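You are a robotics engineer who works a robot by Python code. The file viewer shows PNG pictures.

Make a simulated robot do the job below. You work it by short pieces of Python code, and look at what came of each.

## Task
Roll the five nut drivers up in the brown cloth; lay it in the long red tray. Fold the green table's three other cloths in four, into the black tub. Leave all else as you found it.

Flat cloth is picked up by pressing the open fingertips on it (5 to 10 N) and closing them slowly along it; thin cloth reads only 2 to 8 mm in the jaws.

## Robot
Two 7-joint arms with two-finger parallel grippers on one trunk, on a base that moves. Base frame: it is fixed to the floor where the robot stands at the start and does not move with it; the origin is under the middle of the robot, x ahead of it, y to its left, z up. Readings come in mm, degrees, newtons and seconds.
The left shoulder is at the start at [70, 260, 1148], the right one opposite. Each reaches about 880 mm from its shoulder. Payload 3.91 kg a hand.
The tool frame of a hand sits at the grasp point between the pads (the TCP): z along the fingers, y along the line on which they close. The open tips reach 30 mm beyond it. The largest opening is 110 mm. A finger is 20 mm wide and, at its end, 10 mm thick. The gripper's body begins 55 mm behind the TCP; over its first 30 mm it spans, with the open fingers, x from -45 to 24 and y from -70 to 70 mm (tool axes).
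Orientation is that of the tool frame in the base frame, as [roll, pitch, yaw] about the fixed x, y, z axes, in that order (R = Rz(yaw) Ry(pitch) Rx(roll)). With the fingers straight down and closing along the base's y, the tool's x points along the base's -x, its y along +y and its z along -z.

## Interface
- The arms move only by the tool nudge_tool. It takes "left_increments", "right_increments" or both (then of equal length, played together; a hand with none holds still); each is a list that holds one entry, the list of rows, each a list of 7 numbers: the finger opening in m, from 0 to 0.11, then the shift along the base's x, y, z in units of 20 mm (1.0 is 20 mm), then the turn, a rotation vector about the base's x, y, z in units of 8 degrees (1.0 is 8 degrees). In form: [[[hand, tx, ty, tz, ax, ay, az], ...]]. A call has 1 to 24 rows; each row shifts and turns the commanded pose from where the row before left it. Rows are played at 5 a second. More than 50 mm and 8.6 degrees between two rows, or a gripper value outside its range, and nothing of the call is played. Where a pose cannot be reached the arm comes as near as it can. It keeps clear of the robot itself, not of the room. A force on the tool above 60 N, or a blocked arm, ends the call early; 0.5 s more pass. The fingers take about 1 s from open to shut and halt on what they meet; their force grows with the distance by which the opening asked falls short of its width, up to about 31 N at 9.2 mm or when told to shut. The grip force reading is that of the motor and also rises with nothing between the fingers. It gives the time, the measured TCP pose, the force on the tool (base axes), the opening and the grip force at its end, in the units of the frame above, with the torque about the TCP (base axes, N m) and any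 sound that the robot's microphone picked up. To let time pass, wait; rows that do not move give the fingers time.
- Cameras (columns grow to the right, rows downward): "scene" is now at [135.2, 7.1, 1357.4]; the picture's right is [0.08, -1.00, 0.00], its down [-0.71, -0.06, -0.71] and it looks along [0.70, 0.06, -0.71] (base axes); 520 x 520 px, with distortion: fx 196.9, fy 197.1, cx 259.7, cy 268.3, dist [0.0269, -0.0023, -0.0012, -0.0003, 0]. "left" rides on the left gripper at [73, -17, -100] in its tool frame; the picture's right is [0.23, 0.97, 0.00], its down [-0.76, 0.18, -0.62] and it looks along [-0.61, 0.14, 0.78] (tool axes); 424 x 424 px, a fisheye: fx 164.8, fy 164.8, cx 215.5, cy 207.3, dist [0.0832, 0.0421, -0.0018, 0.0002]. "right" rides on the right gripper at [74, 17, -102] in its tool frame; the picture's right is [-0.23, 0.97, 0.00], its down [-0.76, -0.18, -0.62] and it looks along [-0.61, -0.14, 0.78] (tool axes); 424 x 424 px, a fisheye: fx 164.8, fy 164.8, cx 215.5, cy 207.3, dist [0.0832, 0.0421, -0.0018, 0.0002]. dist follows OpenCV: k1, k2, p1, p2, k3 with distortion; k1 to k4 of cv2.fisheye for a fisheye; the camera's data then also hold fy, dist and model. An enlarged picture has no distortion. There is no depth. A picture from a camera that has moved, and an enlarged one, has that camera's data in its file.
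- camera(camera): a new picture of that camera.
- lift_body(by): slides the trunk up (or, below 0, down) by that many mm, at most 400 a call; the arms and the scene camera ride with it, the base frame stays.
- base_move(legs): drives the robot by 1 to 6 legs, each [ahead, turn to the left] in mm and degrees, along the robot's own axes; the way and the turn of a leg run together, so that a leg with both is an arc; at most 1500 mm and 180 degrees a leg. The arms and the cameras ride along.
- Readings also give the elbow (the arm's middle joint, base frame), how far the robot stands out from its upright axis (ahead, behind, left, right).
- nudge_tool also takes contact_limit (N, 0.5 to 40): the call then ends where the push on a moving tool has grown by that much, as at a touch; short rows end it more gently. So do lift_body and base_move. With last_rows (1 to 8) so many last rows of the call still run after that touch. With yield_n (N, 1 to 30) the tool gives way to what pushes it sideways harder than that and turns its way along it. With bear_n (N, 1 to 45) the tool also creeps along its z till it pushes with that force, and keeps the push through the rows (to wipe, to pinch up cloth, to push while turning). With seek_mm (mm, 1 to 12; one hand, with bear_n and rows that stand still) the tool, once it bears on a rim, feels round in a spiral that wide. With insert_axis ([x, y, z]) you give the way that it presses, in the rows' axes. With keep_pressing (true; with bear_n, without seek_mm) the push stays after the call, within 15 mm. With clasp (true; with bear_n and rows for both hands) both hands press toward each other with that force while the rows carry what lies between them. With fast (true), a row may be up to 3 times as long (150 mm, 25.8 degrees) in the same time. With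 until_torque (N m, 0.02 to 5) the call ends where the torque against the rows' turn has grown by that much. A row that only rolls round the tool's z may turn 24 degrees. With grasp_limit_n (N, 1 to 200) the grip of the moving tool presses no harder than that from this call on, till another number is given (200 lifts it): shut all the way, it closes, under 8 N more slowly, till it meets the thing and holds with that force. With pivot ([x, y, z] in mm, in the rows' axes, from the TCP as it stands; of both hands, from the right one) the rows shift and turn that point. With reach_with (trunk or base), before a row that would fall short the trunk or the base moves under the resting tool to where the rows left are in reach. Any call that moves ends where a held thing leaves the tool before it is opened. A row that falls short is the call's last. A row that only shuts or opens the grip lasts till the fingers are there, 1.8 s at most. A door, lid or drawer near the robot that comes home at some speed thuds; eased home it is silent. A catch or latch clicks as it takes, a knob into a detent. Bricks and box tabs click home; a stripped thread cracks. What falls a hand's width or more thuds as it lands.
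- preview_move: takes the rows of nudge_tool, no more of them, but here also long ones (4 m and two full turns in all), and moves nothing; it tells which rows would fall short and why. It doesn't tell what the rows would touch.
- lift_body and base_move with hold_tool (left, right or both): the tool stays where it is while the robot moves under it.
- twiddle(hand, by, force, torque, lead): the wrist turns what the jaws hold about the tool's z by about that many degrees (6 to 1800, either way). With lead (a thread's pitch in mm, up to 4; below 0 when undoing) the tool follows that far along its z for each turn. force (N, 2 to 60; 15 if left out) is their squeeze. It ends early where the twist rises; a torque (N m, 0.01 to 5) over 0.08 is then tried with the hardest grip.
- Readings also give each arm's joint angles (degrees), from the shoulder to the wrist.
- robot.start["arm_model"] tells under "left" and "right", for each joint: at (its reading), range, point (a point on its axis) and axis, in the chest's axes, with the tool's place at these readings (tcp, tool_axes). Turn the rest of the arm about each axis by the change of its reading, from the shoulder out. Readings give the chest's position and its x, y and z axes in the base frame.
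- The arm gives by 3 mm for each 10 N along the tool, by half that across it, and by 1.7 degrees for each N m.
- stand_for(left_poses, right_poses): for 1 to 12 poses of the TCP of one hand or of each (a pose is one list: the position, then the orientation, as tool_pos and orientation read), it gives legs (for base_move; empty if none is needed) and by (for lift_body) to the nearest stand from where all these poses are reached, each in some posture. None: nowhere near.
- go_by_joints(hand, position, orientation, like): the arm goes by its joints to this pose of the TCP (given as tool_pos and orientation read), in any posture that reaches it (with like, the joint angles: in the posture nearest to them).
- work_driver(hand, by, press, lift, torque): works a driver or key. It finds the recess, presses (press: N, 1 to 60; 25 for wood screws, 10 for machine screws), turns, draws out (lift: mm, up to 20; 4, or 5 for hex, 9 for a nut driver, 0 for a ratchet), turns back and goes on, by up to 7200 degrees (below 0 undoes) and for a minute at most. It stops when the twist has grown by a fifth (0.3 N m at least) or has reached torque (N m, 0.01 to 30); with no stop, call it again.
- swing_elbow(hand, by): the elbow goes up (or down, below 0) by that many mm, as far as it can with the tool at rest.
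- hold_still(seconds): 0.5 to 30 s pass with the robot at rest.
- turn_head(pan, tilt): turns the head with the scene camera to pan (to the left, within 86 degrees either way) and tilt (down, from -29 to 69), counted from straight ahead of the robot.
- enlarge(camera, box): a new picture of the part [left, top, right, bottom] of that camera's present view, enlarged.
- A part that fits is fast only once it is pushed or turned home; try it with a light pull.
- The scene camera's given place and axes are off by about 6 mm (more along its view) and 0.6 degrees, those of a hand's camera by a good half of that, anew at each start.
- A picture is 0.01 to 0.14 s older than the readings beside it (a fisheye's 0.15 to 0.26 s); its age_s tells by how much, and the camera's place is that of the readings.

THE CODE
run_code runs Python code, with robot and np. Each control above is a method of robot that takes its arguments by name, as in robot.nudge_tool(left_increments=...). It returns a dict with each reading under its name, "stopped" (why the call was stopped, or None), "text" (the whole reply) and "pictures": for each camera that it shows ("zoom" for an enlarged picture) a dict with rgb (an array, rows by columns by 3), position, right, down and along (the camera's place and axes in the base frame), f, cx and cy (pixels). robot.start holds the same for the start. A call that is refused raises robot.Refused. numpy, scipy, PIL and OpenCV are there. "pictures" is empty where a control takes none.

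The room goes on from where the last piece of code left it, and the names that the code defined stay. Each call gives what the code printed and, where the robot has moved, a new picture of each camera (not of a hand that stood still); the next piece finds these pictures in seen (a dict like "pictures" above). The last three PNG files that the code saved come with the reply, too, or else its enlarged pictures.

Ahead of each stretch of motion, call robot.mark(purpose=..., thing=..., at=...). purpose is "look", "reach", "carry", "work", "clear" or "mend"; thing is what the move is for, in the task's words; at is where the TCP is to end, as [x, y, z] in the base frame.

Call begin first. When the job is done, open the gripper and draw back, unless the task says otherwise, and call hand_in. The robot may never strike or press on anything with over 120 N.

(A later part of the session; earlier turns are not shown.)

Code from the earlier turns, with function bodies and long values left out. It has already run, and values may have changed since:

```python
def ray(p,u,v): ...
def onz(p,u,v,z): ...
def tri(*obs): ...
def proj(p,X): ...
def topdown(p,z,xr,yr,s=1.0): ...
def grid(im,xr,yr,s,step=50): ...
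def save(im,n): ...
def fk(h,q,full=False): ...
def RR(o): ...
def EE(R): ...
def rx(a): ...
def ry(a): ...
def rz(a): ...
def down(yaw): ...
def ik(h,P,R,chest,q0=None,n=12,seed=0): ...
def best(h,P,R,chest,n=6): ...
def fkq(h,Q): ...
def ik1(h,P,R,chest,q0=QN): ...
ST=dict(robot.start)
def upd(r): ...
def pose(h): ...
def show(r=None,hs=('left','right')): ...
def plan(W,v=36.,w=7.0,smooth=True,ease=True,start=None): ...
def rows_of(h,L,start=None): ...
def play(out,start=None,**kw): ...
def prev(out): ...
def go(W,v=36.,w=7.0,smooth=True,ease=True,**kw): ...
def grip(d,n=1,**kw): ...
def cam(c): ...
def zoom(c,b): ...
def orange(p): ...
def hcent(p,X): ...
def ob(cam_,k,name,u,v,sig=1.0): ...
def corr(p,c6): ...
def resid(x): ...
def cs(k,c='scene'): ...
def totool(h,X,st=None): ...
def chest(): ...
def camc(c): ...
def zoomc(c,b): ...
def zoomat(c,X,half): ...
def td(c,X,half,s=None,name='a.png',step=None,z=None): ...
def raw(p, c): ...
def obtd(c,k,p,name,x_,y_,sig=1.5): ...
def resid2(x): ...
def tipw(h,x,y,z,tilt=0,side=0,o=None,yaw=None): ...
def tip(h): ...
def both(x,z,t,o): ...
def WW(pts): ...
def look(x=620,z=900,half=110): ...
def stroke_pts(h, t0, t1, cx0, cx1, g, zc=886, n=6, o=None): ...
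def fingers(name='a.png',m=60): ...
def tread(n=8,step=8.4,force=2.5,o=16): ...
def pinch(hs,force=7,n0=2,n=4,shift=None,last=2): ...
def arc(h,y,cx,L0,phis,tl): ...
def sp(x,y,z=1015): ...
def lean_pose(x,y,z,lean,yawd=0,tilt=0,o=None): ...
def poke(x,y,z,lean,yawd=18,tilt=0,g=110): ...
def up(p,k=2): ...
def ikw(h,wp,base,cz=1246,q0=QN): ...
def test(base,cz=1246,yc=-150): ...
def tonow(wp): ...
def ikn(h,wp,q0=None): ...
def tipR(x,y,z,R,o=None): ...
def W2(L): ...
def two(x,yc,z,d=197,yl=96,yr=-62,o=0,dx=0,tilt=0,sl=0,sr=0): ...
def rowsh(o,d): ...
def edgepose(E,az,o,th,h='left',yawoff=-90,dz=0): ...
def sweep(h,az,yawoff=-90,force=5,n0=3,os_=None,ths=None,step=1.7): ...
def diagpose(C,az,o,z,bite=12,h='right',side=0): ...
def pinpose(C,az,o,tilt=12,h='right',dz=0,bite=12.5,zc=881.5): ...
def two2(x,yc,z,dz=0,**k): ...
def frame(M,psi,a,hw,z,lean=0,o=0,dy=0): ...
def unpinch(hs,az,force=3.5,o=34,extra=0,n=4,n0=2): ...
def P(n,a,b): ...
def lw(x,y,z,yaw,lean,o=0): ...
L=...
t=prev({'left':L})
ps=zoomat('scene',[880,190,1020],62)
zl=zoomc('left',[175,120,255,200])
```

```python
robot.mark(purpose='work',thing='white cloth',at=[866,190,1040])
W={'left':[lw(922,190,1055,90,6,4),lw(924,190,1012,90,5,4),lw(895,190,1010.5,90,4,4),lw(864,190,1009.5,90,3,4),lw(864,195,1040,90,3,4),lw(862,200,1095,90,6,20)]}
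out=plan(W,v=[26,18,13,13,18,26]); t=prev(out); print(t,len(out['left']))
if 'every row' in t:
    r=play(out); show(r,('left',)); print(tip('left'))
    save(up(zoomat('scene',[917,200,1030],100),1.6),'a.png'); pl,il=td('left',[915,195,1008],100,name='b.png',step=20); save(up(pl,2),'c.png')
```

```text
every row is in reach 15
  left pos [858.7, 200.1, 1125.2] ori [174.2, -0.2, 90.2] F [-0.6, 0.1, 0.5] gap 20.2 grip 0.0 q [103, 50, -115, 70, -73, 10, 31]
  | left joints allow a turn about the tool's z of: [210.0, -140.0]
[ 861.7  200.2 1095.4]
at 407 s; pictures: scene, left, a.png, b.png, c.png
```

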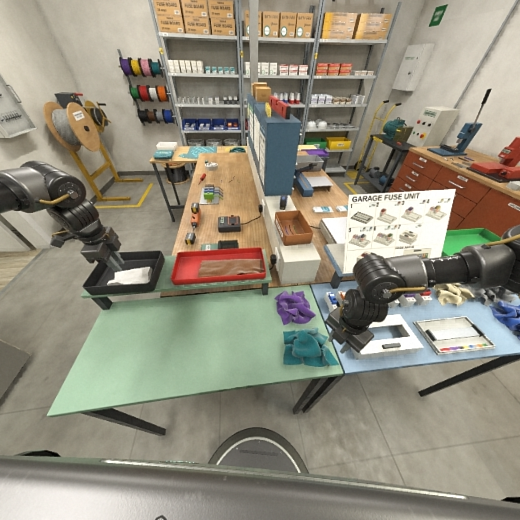

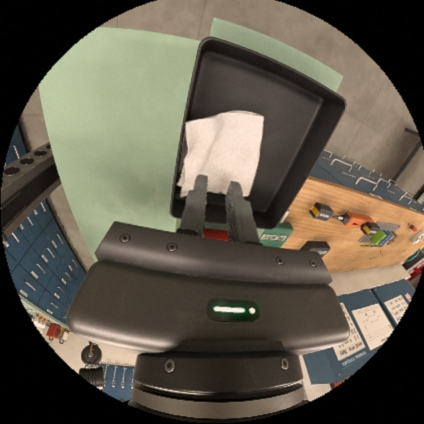

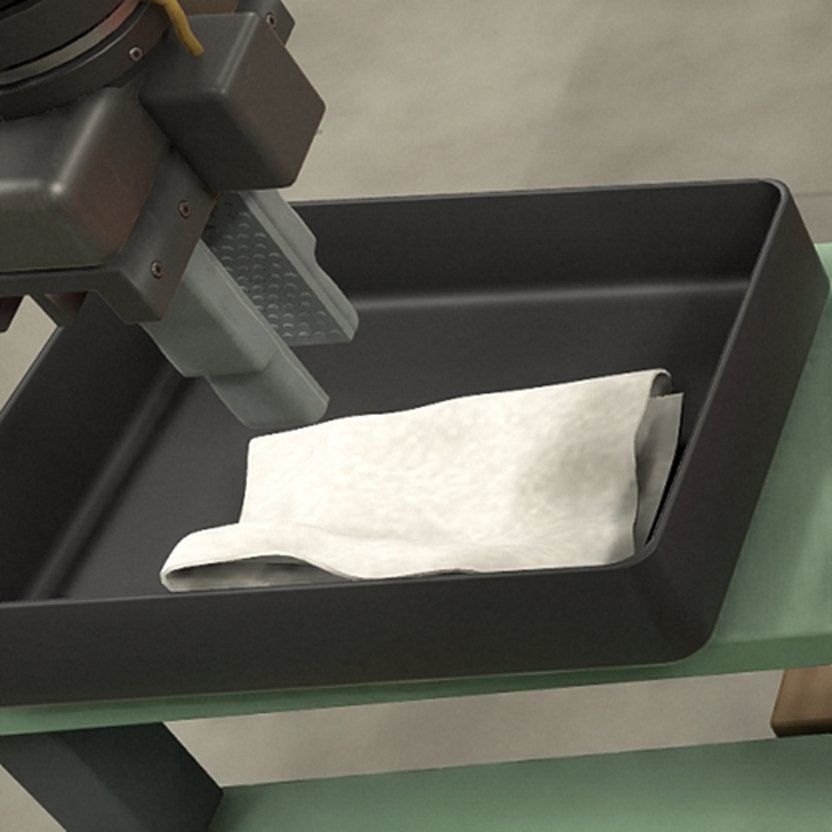

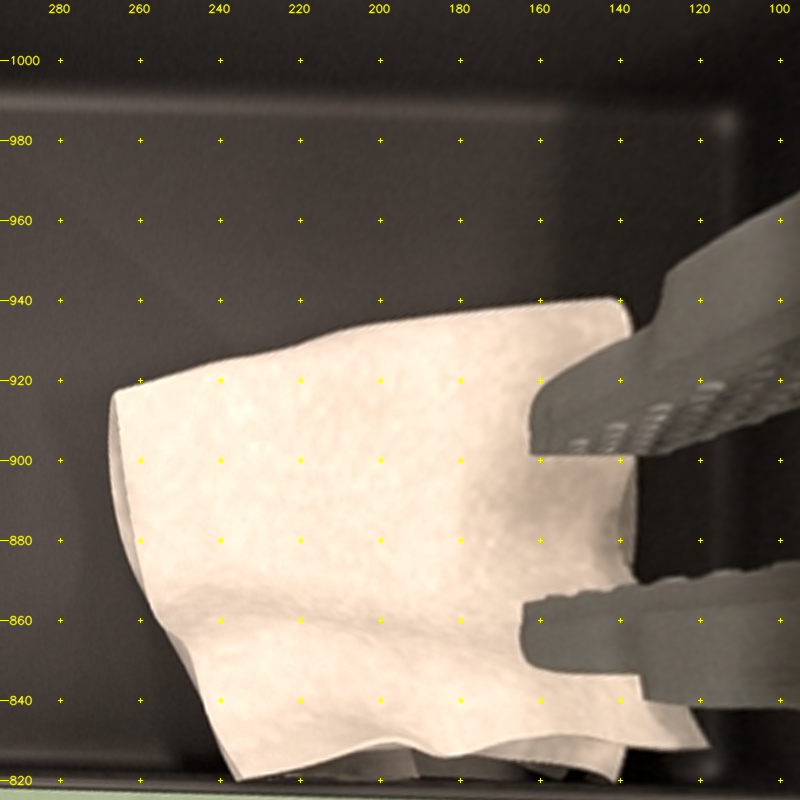

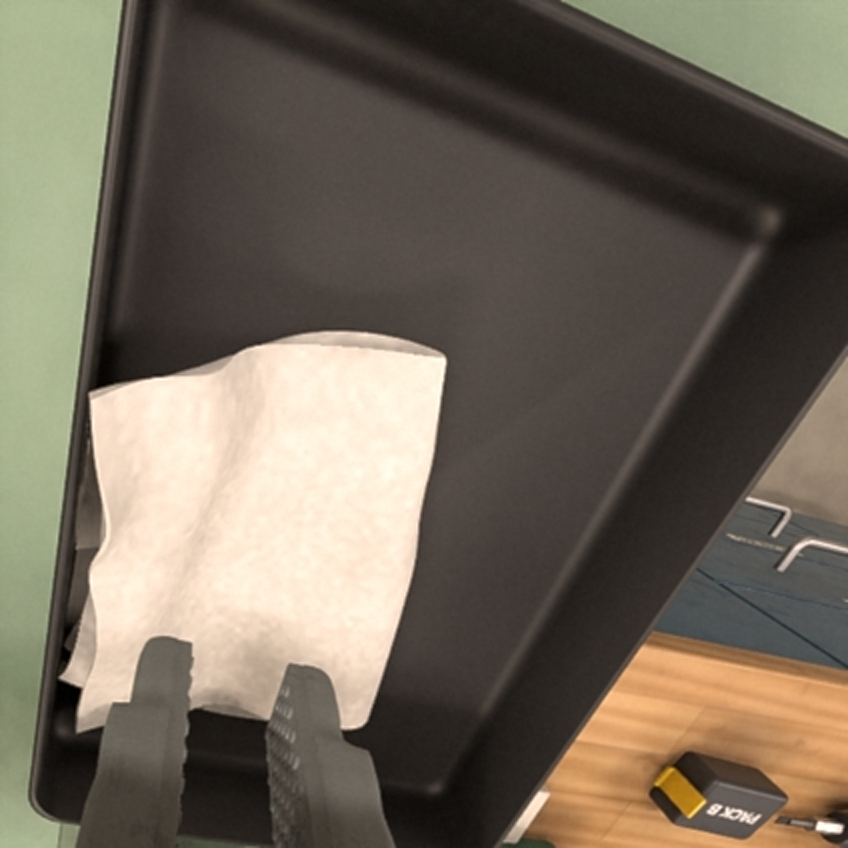

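```python
robot.mark(purpose='mend',thing='white cloth',at=[930,195,1040])
r=go({'left':[lw(895,195,1040,90,4,20),lw(897,195,1015,90,3,20)]},v=[26,14])
p,R=pose('left'); r=play({'left':[(p+[0,0,-3*(i+1)],R,20) for i in range(4)]},contact_limit=2.0); show(r,('left',)); print(tip('left'))
p,R=pose('left')
r=go({'left':[(p+[3,0,-0.8],R,20),(p+[34,0,-0.8],R,20)]},v=[3,11],smooth=False); show(r,('left',)); print(tip('left'))
save(up(zoomat('scene',[917,200,1030],120),1.6),'a.png'); pl,il=td('left',[915,195,1008],110,name='b.png',step=20); save(up(pl,2),'c.png')
```

```text
STOPPED: stopped in row 4 (left hand): the force on the tool changed by as much as was asked; the commanded pose now lies on the row's line, as far along as the tool got
  left pos [895.6, 194.3, 1039.1] ori [176.9, 0.1, 90.0] F [-0.8, 0.1, 1.5] gap 20.2 grip 0.0 q [90, 38, -118, 45, -66, 18, 22]
  | left joints allow a turn about the tool's z of: [210.0, -170.0]
  | stopped in row 4 (left hand): the force on the tool changed by as much as was asked; the commanded pose now lies on the row's line, as far along as the tool got
[ 897.2  194.2 1009.1]
  left pos [929.0, 194.5, 1038.7] ori [177.1, 0.2, 90.0] F [-0.6, -0.4, 2.3] gap 20.2 grip 0.0 q [86, 25, -139, 20, -59, 44, 21]
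  | left joints allow a turn about the tool's z of: [200.0, -150.0]
[ 930.5  194.4 1008.7]
at 411 s; pictures: scene, left, a.png, b.png, c.png
```

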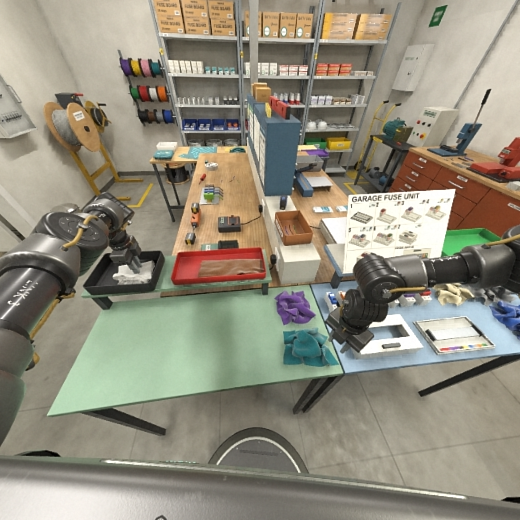

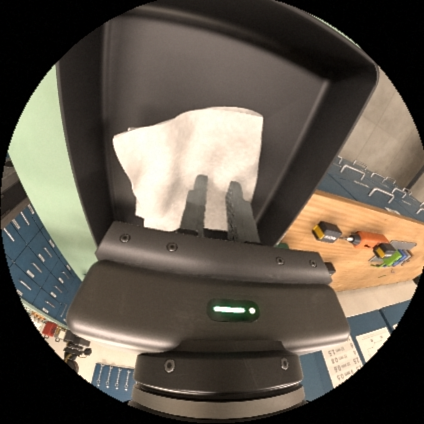

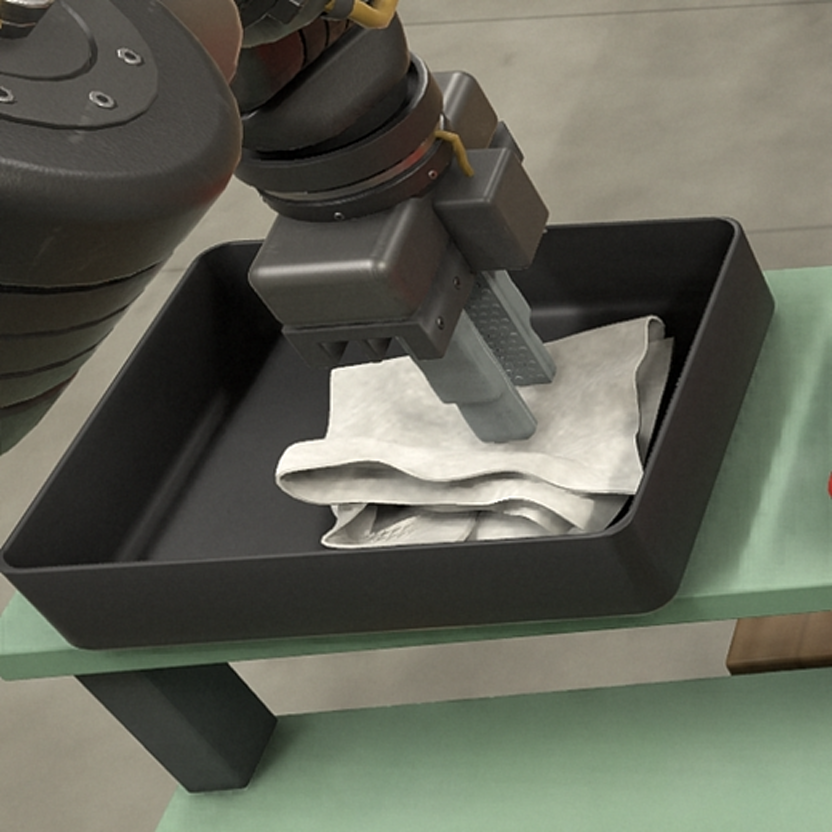

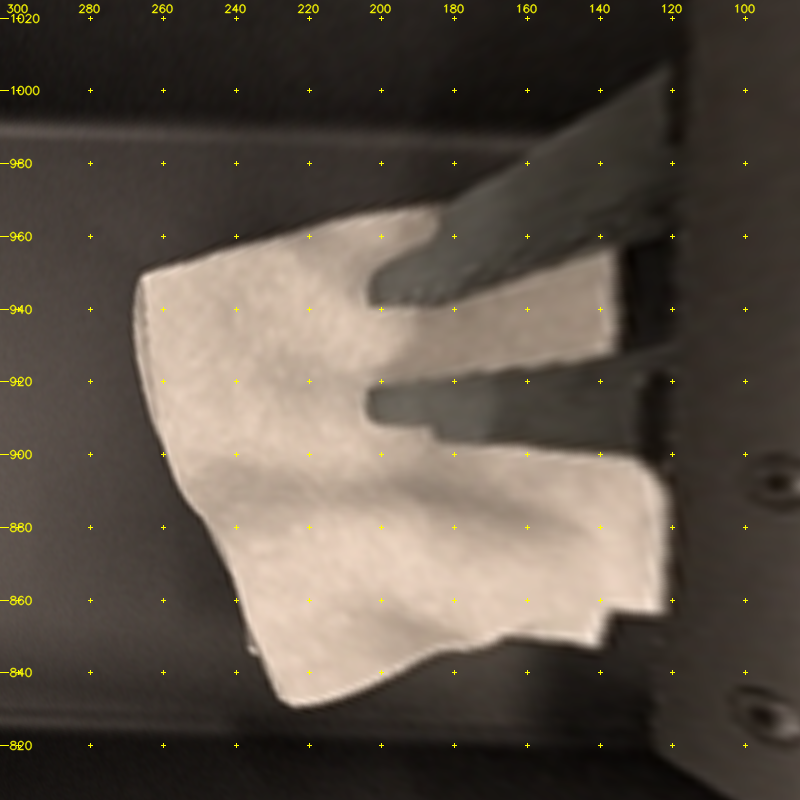

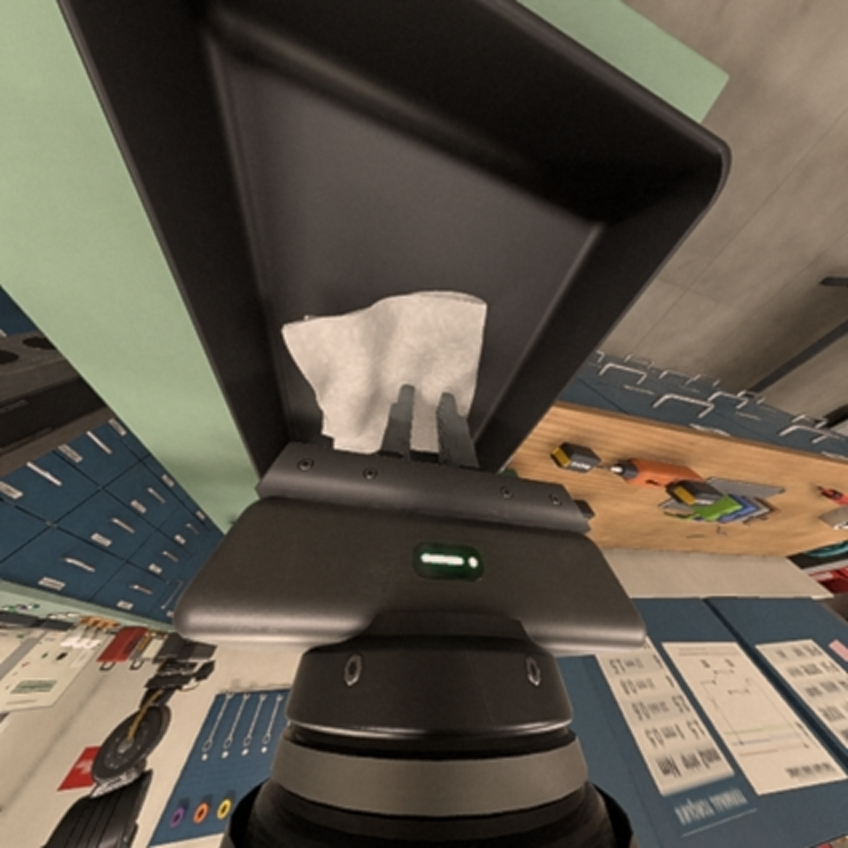

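```python
ps,i1=td('scene',[585,-425,883],115,name='a.png'); pr=zoomat('right',[570,-425,885],105); save(up(pr,2),'b.png'); save(up(ps,1.7),'c.png')
```

```text
at 411 s; pictures: a.png, b.png, c.png
```

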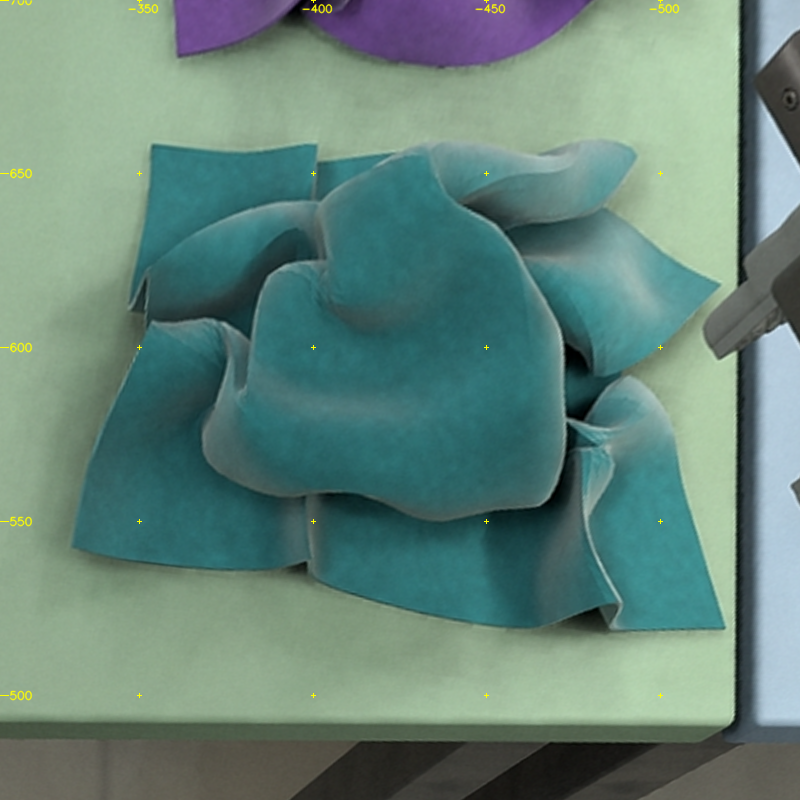

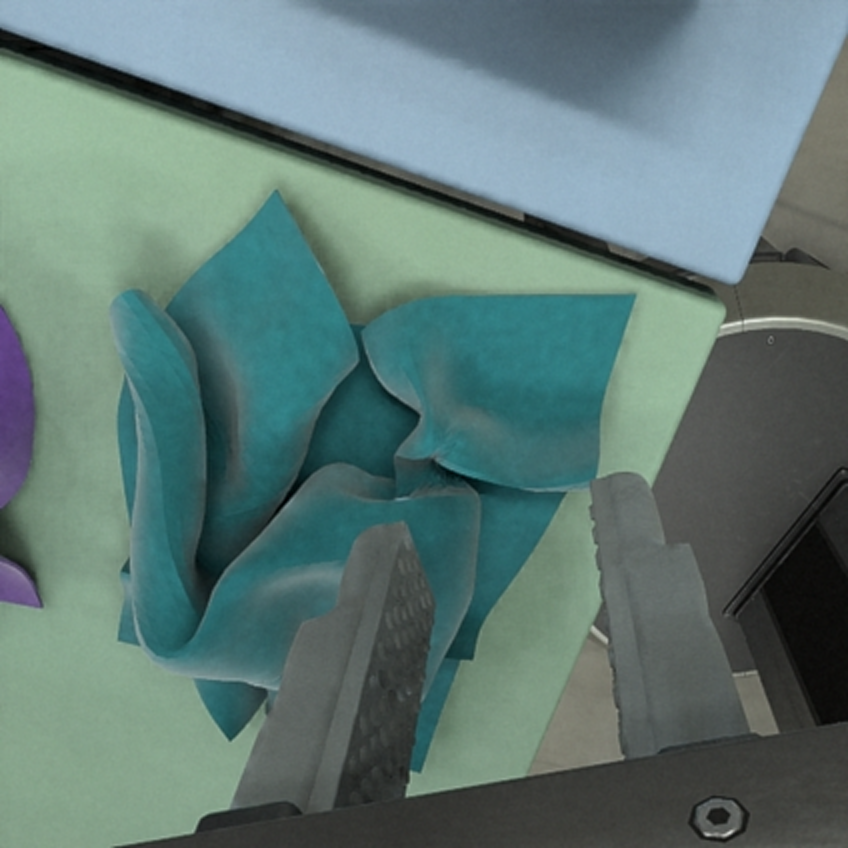

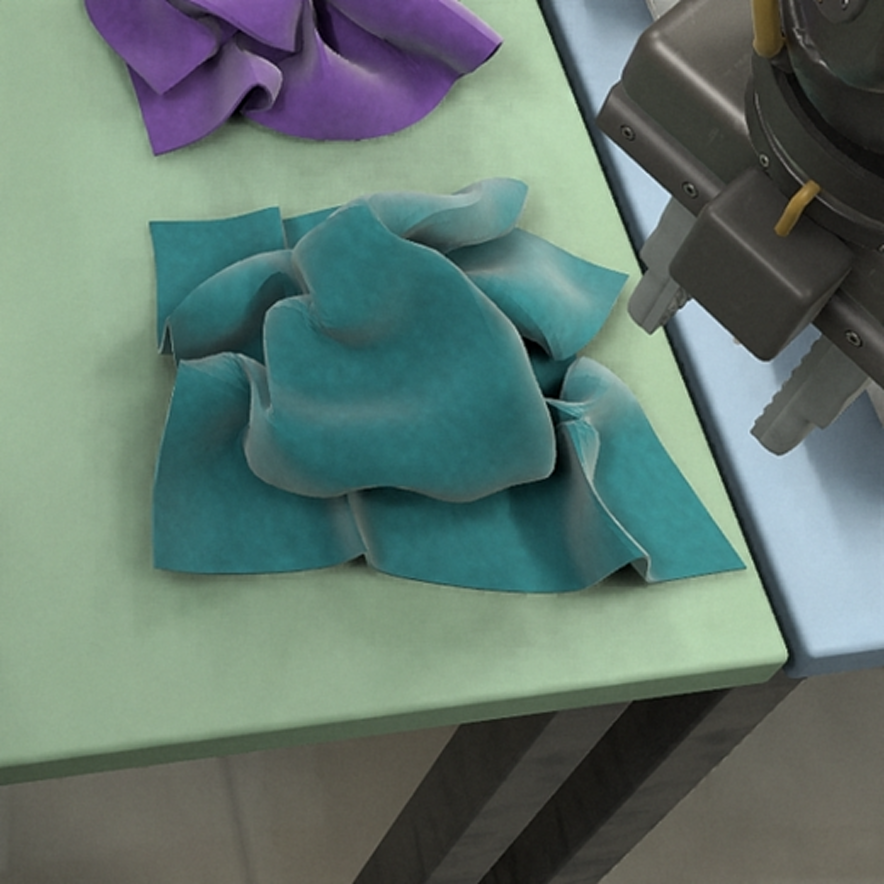

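```python
show(None,['left','right'])
p=camc('scene'); save(up(p,2),'a.png')
td('scene',[660,-400,882],200,name='b.png')
td('right',[600,-430,882],130,name='c.png')
print(p['position'],p['along'])
```

```text
left pos [929.0, 194.5, 1038.7] ori [177.1, 0.2, 90.0] F [-0.6, -0.4, 2.3] gap 20.2 grip 0.0 q [86, 25, -139, 20, -59, 44, 21]
  right pos [544.4, -489.9, 1014.6] ori [180.0, -0.1, -60.1] F [0.2, 0.4, 0.0] gap 33.8 grip 0.0 q [91, 31, -115, 121, -67, -11, 45]
[ 314.9 -212.3 1588. ] [ 0.7 -0.1 -0.7]
at 411 s; pictures: a.png, b.png, c.png
```

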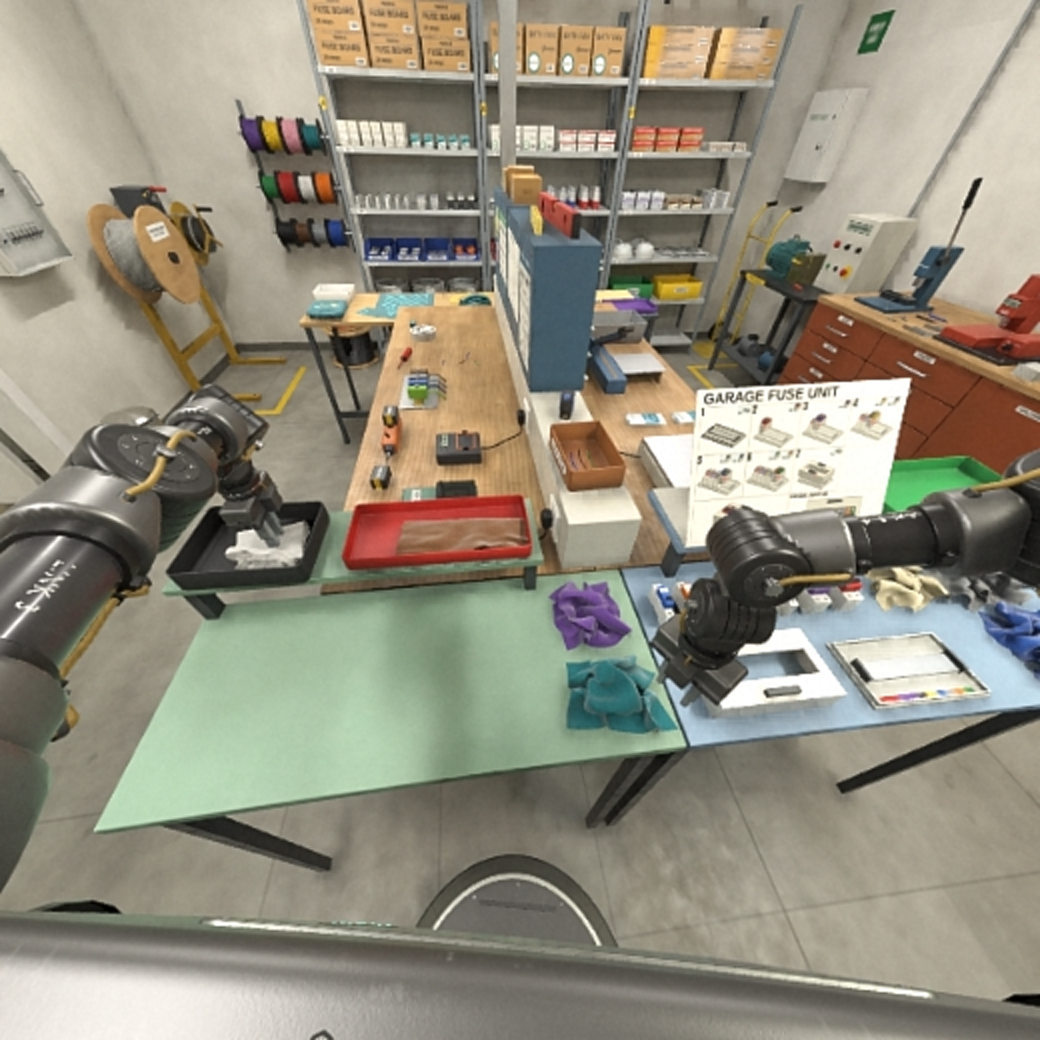

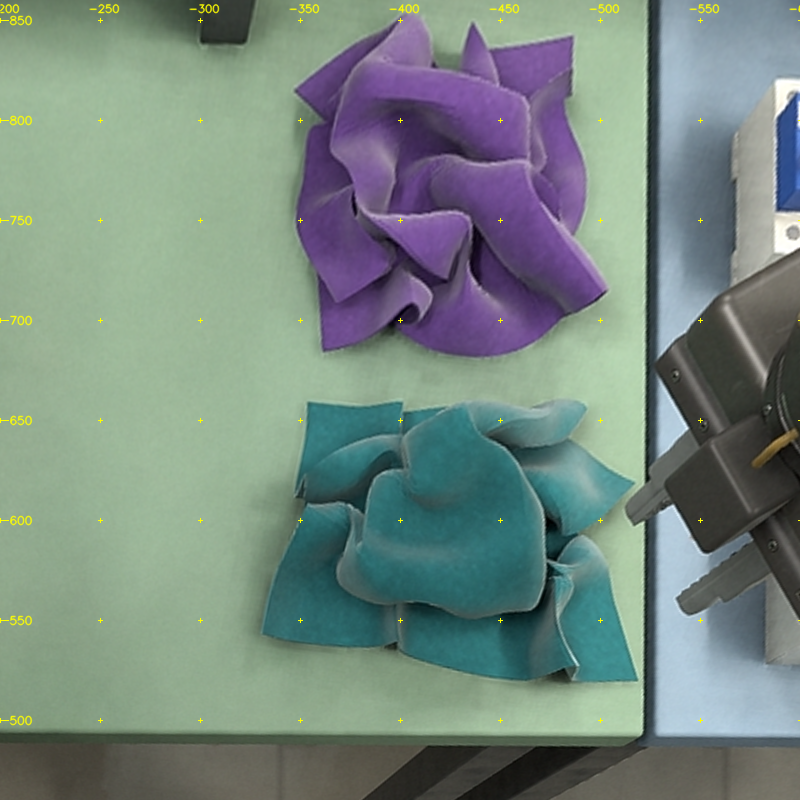

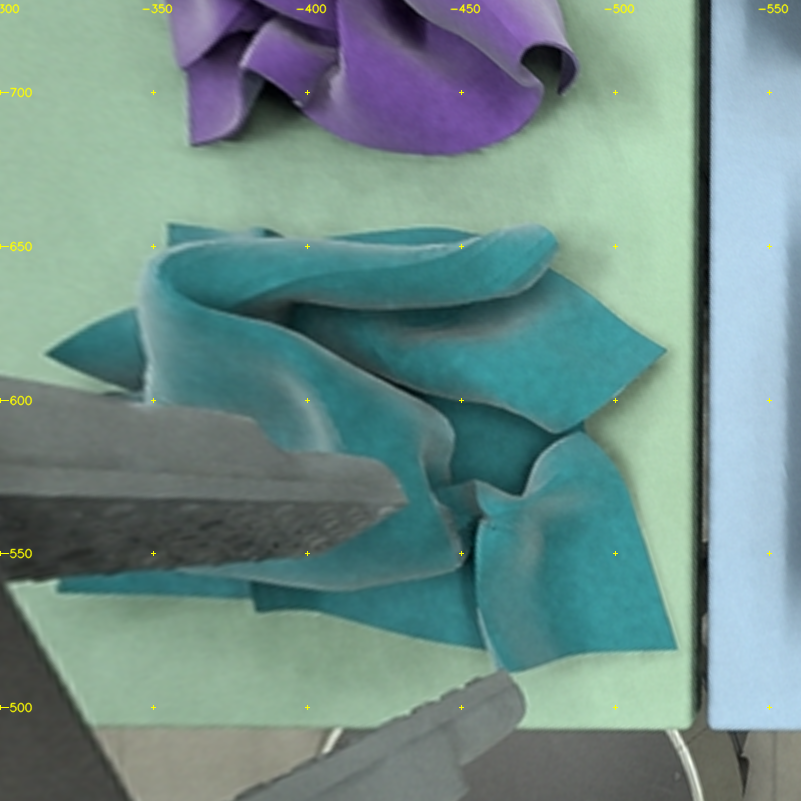

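```python
CL=(542,-331); CR=(519,-518.5)
wl=[lw(928,194,1035,90,3,20),lw(905,192,1095,90,3,26),lw(800,130,1110,80,0,34),lw(640,-170,1040,50,0,34),diagpose(CL,-54,34,955,h='left')]
o1=plan({'left':wl},v=[18,36,45,45,40])
print(len(o1['left'])); print(prev(o1))
print(ST['left_joint angles'])
for wp in [diagpose(CL,-54,34,883,h='left'),two(612,-172,1135,d=190,yl=62,yr=-62,sl=14,sr=15)[0],two(745,-172,965,d=190,yl=62,yr=-62,sl=14,sr=15)[0]]:
    print(ikn('left',wp))
for wp in [diagpose(CR,35,34,883,h='right'),two(612,-172,1135,d=190,yl=62,yr=-62,sl=14,sr=15)[1],two(745,-172,965,d=190,yl=62,yr=-62,sl=14,sr=15)[1]]:
    print(ikn('right',wp))
```

```text
21
every row is in reach
[86.5, 25.5, -139.1, 20.1, -59.5, 44.1, 21.3]
(np.float64(0.0013876402456066675), np.float64(7.954773387715903), array([  73.2,  -15. , -111.7,   75.3,  -69.3,  -11.4,   48.7]))
(np.float64(0.0030713294678325572), np.float64(7.409989499724645), array([ 106.6,   43.8, -102.8,  136.6,  -66.9,    3.9,   76.7]))
(np.float64(0.001722571158783655), np.float64(20.847325354075643), array([ 78.5,  38.8, -97.5,  95. , -63.2,  -4.4,  37.2]))
(np.float64(0.00025827526124953126), np.float64(21.56057402944441), array([  76.1,   32.3, -114.7,  108.1,  -62.4,  -20.7,   26.9]))
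(np.float64(0.0001507189414401886), np.float64(28.098050097998936), array([ 107.8,    9. , -106.5,  110.1,  -55.9,   11.8,   64.3]))
(np.float64(0.0004438581674730974), np.float64(20.298976790258248), array([  83.2,   -2.7, -107.9,   60.1,  -59.2,   11.7,   26.5]))
at 411 s; pictures: scene
```

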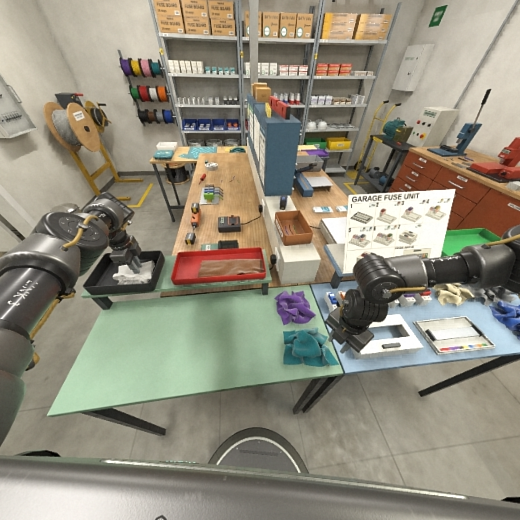

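```python
for nm,wp in [('f1',frame((650,-190),0,33,95,885)),('f1b',frame((650,-190),0,100,95,960))]:
    print(nm,ikn('left',wp[0]),ikn('right',wp[1]))
robot.mark(purpose='clear',thing='white cloth',at=[905,192,1125])
o0=plan({'left':wl[:2]},v=[18,36],ease=True)
# one flowing path; the mark changes where the hand is clear of the tub
L=o1['left']; k=next(i for i,l in enumerate(L) if l[0][2]>1120)
print(k,len(L))
r=play({'left':L[:k+1]})
robot.mark(purpose='reach',thing='teal cloth',at=[float(a) for a in wl[-1][0]])
r=play({'left':L[k+1:]})
show(r,['left','right'])
td('left',[560,-355,882],70,name='a.png')
td('right',[540,-495,882],60,name='b.png')
td('scene',[905,215,1020],130,name='c.png')
```

```text
f1 (np.float64(0.0017618249469226876), np.float64(17.673417768402928), array([  74.7,   25.9, -108. ,   94.8,  -66.3,  -15.6,   34.2])) (np.float64(0.006609888084043064), np.float64(14.920417927119203), array([  74. ,   -6.1, -107.3,   62.5,  -69.1,   -7.1,   13.4]))
f1b (np.float64(0.010140103731634091), np.float64(15.087222237245598), array([  85.6,   25. , -109.1,   88.4,  -68.9,   -3.4,   29.9])) (np.float64(0.001090891085700988), np.float64(9.654428780690028), array([  85.7,  -13.3, -117.7,   49.9,  -66.4,   13.5,   10.7]))
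3 21
  left pos [559.5, -355.1, 985.7] ori [-179.7, -0.1, 35.9] F [-0.7, -0.1, 0.5] gap 32.2 grip 0.1 q [86, -15, -113, 86, -67, -1, 59]
  right pos [544.9, -490.2, 1014.2] ori [180.0, 0.0, -60.1] F [0.5, 0.3, 0.0] gap 33.8 grip 0.0 q [91, 31, -115, 121, -67, -11, 45]
  | left joints allow a turn about the tool's z of: [240.0, -120.0]
at 418 s; pictures: scene, left, a.png, b.png, c.png
```

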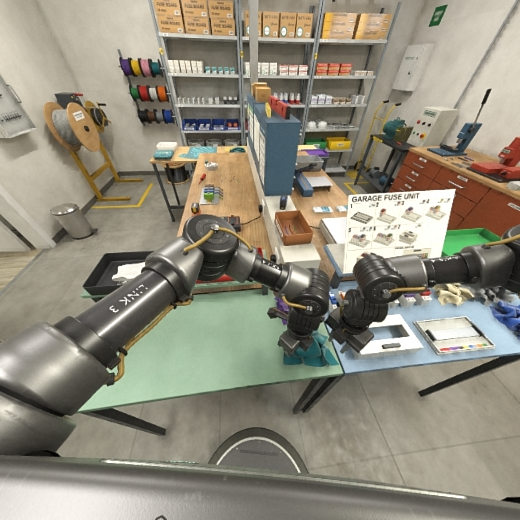

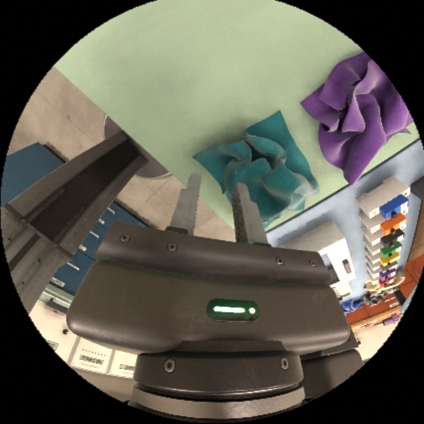

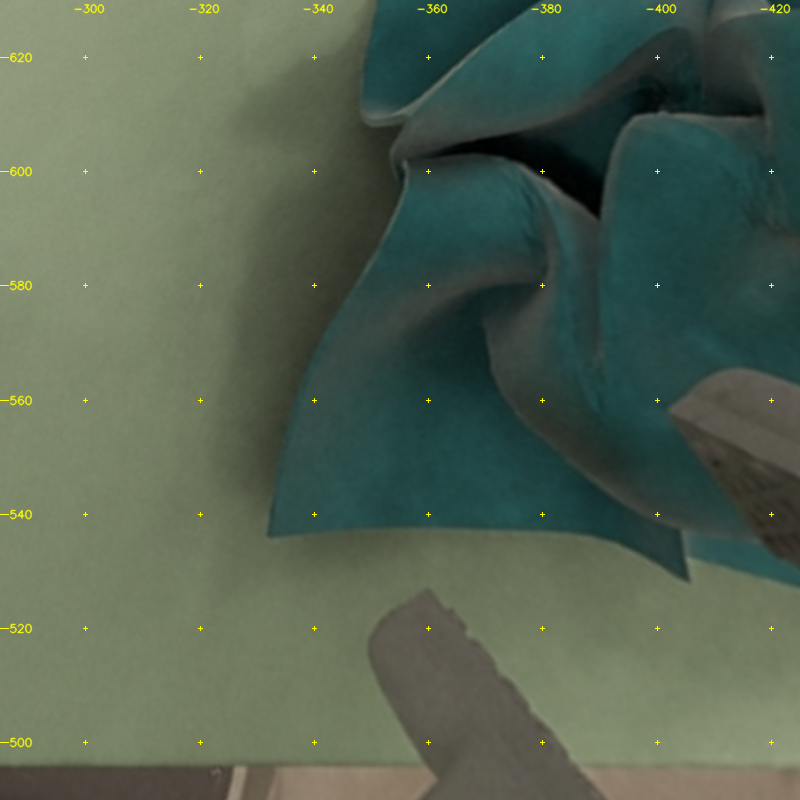

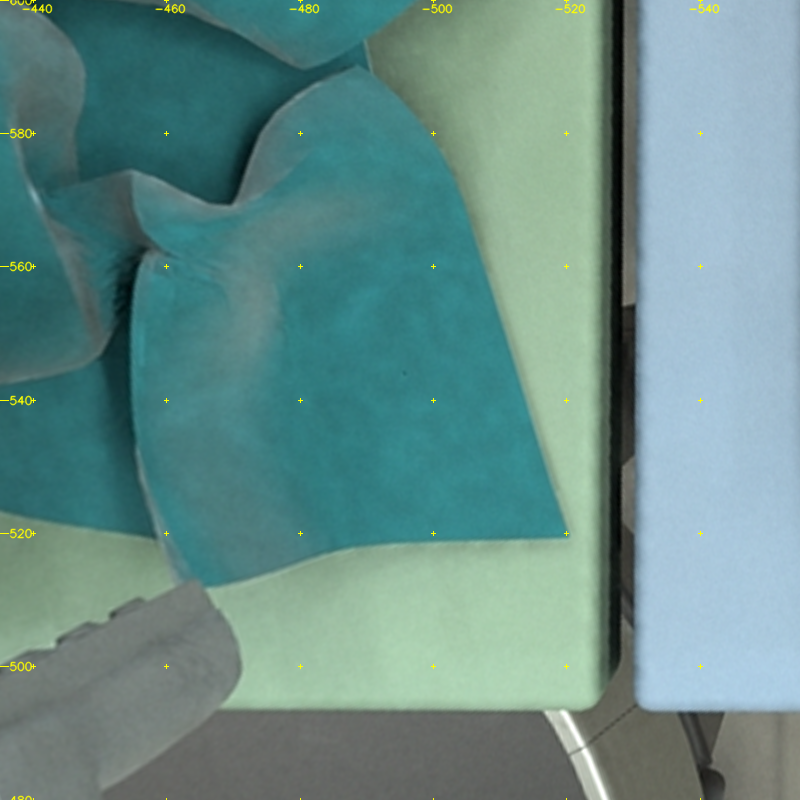

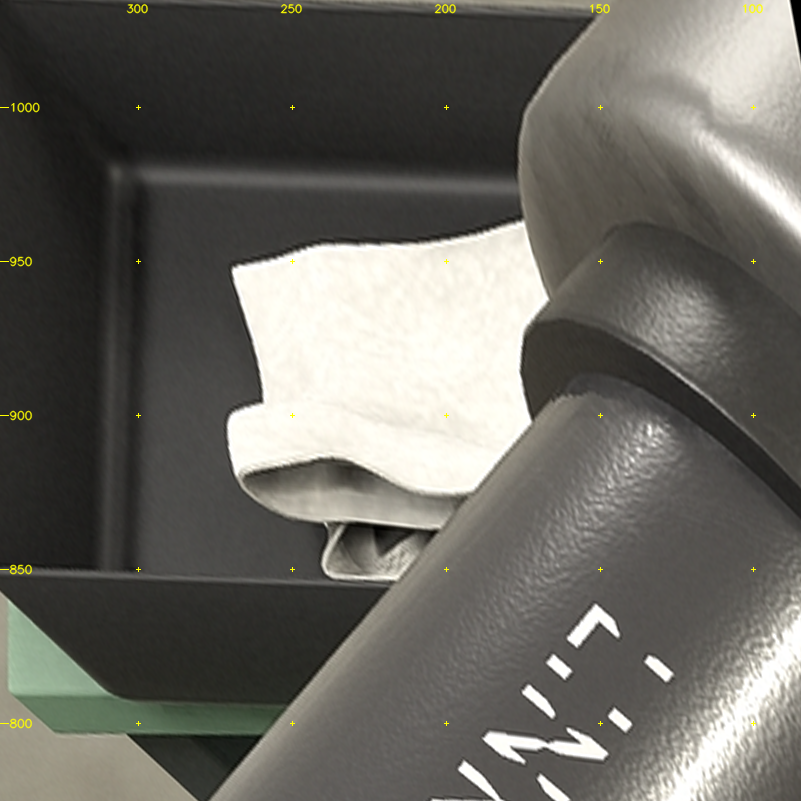

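```python
pl=zoomat('left',[565,-365,895],55); pr=zoomat('right',[565,-365,895],70); ps=zoomat('scene',[565,-365,895],70)
save(up(pl,2),'a.png'); save(up(pr,2),'b.png'); save(up(ps,2),'c.png')
print(pl['position'],pr['position'],pl['rgb'].shape)
```

```text
[ 614.  -292.9 1091. ] [ 563.9 -566.7 1119.5] (424, 424, 3)
at 418 s; pictures: a.png, b.png, c.png
```

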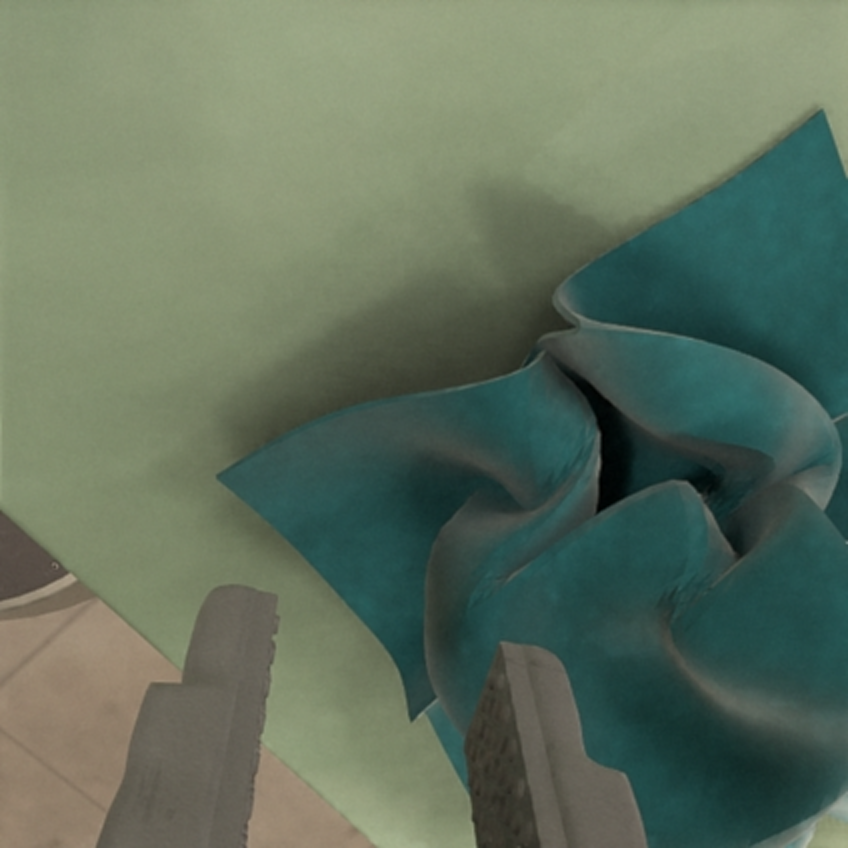

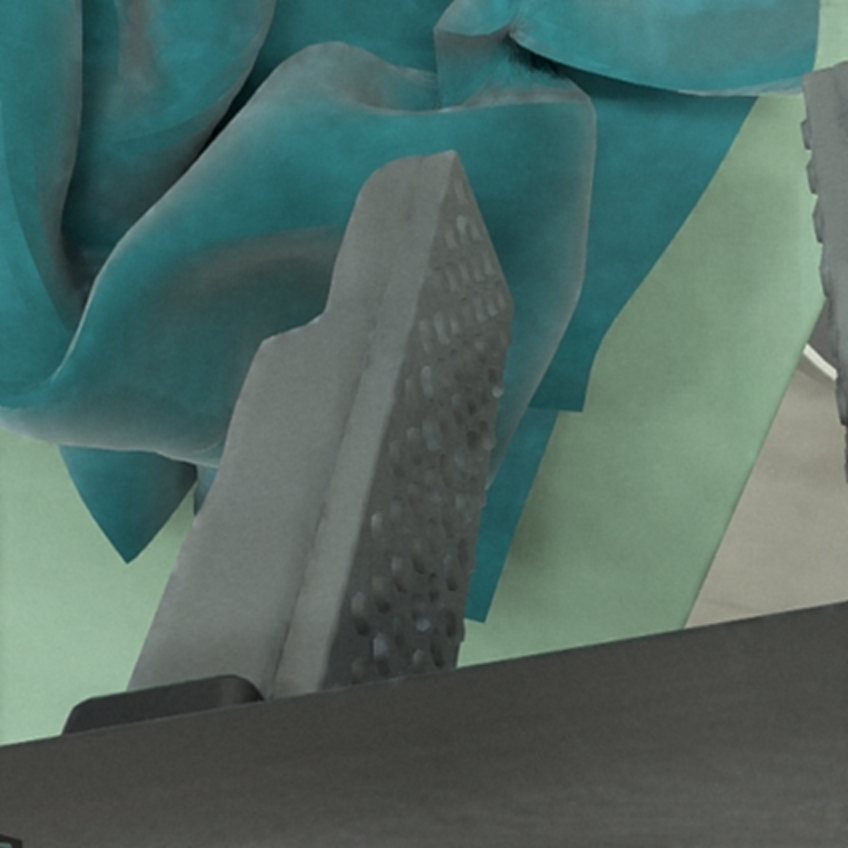

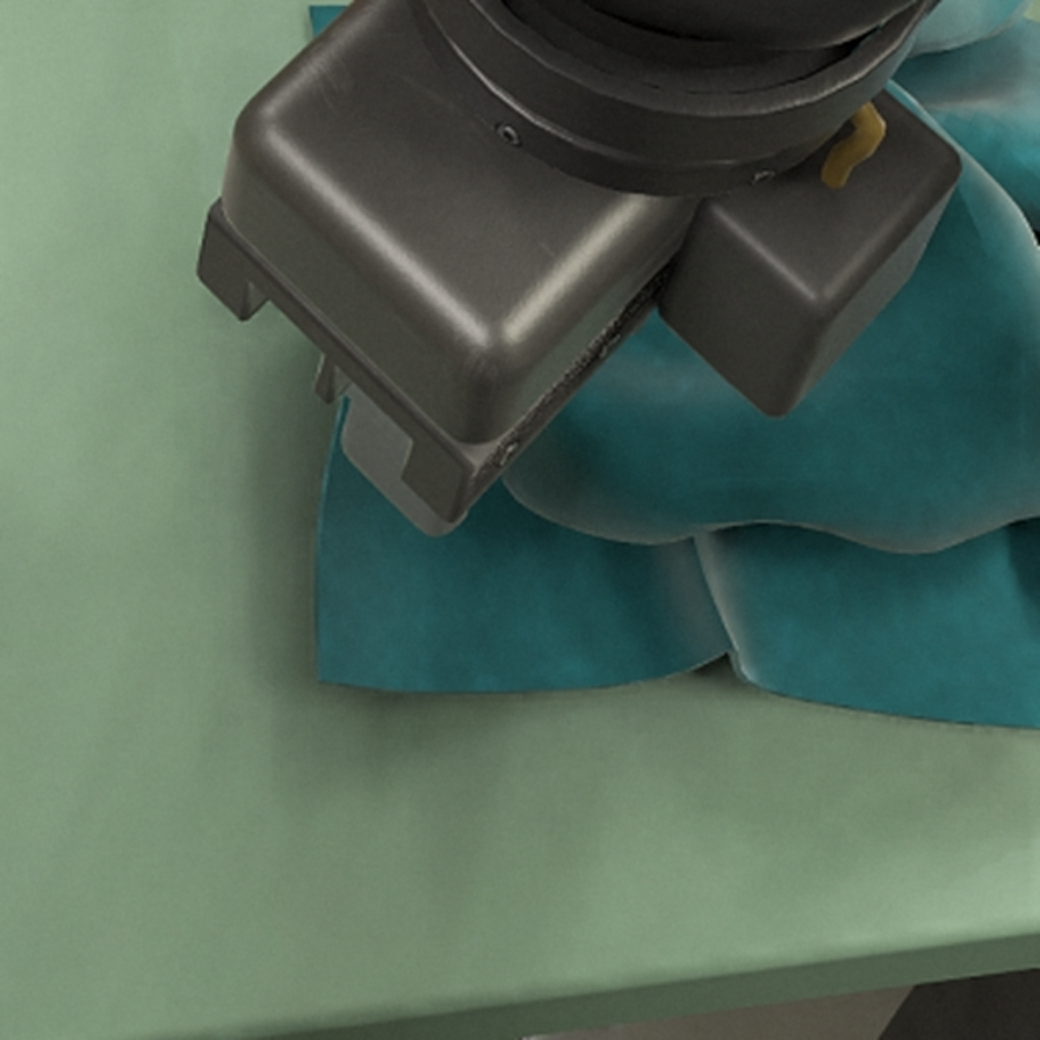

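```python
print('corner',tri((pl,217/2,477/2),(pr,485/2,622/2),(ps,318/2,682/2)))
print('corner l/r',tri((pl,217/2,477/2),(pr,485/2,622/2)))
print('pleat',tri((pl,411/2,722/2),(pr,584/2,411/2),(ps,728/2,655/2)))
print('farleft',tri((pl,823/2,108/2),(pr,128/2,563/2),(ps,310/2,7/2)))
# silhouettes of bump at several heights
for z in (892,900,910,920):
    print(z,'L',[onz(pl,u/2,v/2,z)[:2].round().tolist() for u,v in[(470,497),(435,540),(425,620),(435,700)]],'S',[onz(ps,u/2,v/2,z)[:2].round().tolist() for u,v in[(505,480),(550,520),(650,545)]],'R',[onz(pr,u/2,v/2,z)[:2].round().tolist() for u,v in[(500,480),(550,370),(582,290)]])
```

```text
corner (array([ 539.4, -329.6,  892.4]), [1.0, 1.0, 0.8])
corner l/r (array([ 539.3, -330.2,  892.6]), [0.9, 0.9])
pleat (array([ 533.9, -395.7,  898.1]), [1.7, 0.9, 1.5])
farleft (array([ 633. , -344.9,  918.5]), [18.5, 25.4, 7.3])
892 L [[576.0, -366.0], [565.0, -369.0], [551.0, -382.0], [540.0, -399.0]] S [[567.0, -367.0], [560.0, -372.0], [554.0, -388.0]] R [[544.0, -369.0], [541.0, -399.0], [539.0, -418.0]]
900 L [[577.0, -363.0], [566.0, -366.0], [554.0, -378.0], [543.0, -395.0]] S [[564.0, -365.0], [557.0, -371.0], [551.0, -386.0]] R [[545.0, -376.0], [541.0, -405.0], [540.0, -423.0]]
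910 L [[579.0, -360.0], [569.0, -362.0], [557.0, -374.0], [547.0, -390.0]] S [[561.0, -363.0], [554.0, -368.0], [548.0, -383.0]] R [[545.0, -385.0], [542.0, -412.0], [541.0, -429.0]]
920 L [[581.0, -356.0], [571.0, -358.0], [560.0, -369.0], [551.0, -384.0]] S [[557.0, -360.0], [550.0, -366.0], [545.0, -381.0]] R [[546.0, -394.0], [543.0, -419.0], [542.0, -436.0]]
at 418 s; pictures: none, as the robot has not moved
```

```python
CL=(539.4,-329.6); CR=(519.2,-519.2); azl=-54; azr=42
WL=[diagpose(CL,azl,34,915,bite=-3,h='left'),diagpose(CL,azl,34,883,bite=-3,h='left')]
WR=[diagpose(CR,azr,34,915,bite=12.5,h='right'),diagpose(CR,azr,34,883,bite=12.5,h='right')]
o=plan({'left':WL,'right':WR},v=[30,12]); print(prev(o))
robot.mark(purpose='reach',thing='teal cloth',at=[float(a) for a in WL[-1][0]])
r=play(o); show(r,['left','right']); print(tip('left'),tip('right'))
fingers('a.png',60)
```

```text
every row is in reach
  left pos [547.9, -341.2, 912.5] ori [179.7, -0.1, 35.9] F [-0.4, 0.0, 0.9] gap 32.2 grip 0.1 q [76, -15, -117, 82, -64, -9, 55]
  right pos [541.4, -499.5, 912.8] ori [-180.0, -0.2, -48.1] F [0.5, 0.2, 0.6] gap 33.8 grip 0.2 q [78, 30, -119, 109, -58, -20, 22]
  | left joints allow a turn about the tool's z of: [240.0, -120.0]
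  | right joints allow a turn about the tool's z of: [150.0, -200.0]
[ 548.  -341.3  882.5] [ 541.5 -499.6  882.8]
at 420 s; pictures: scene, right, left, a.png
```

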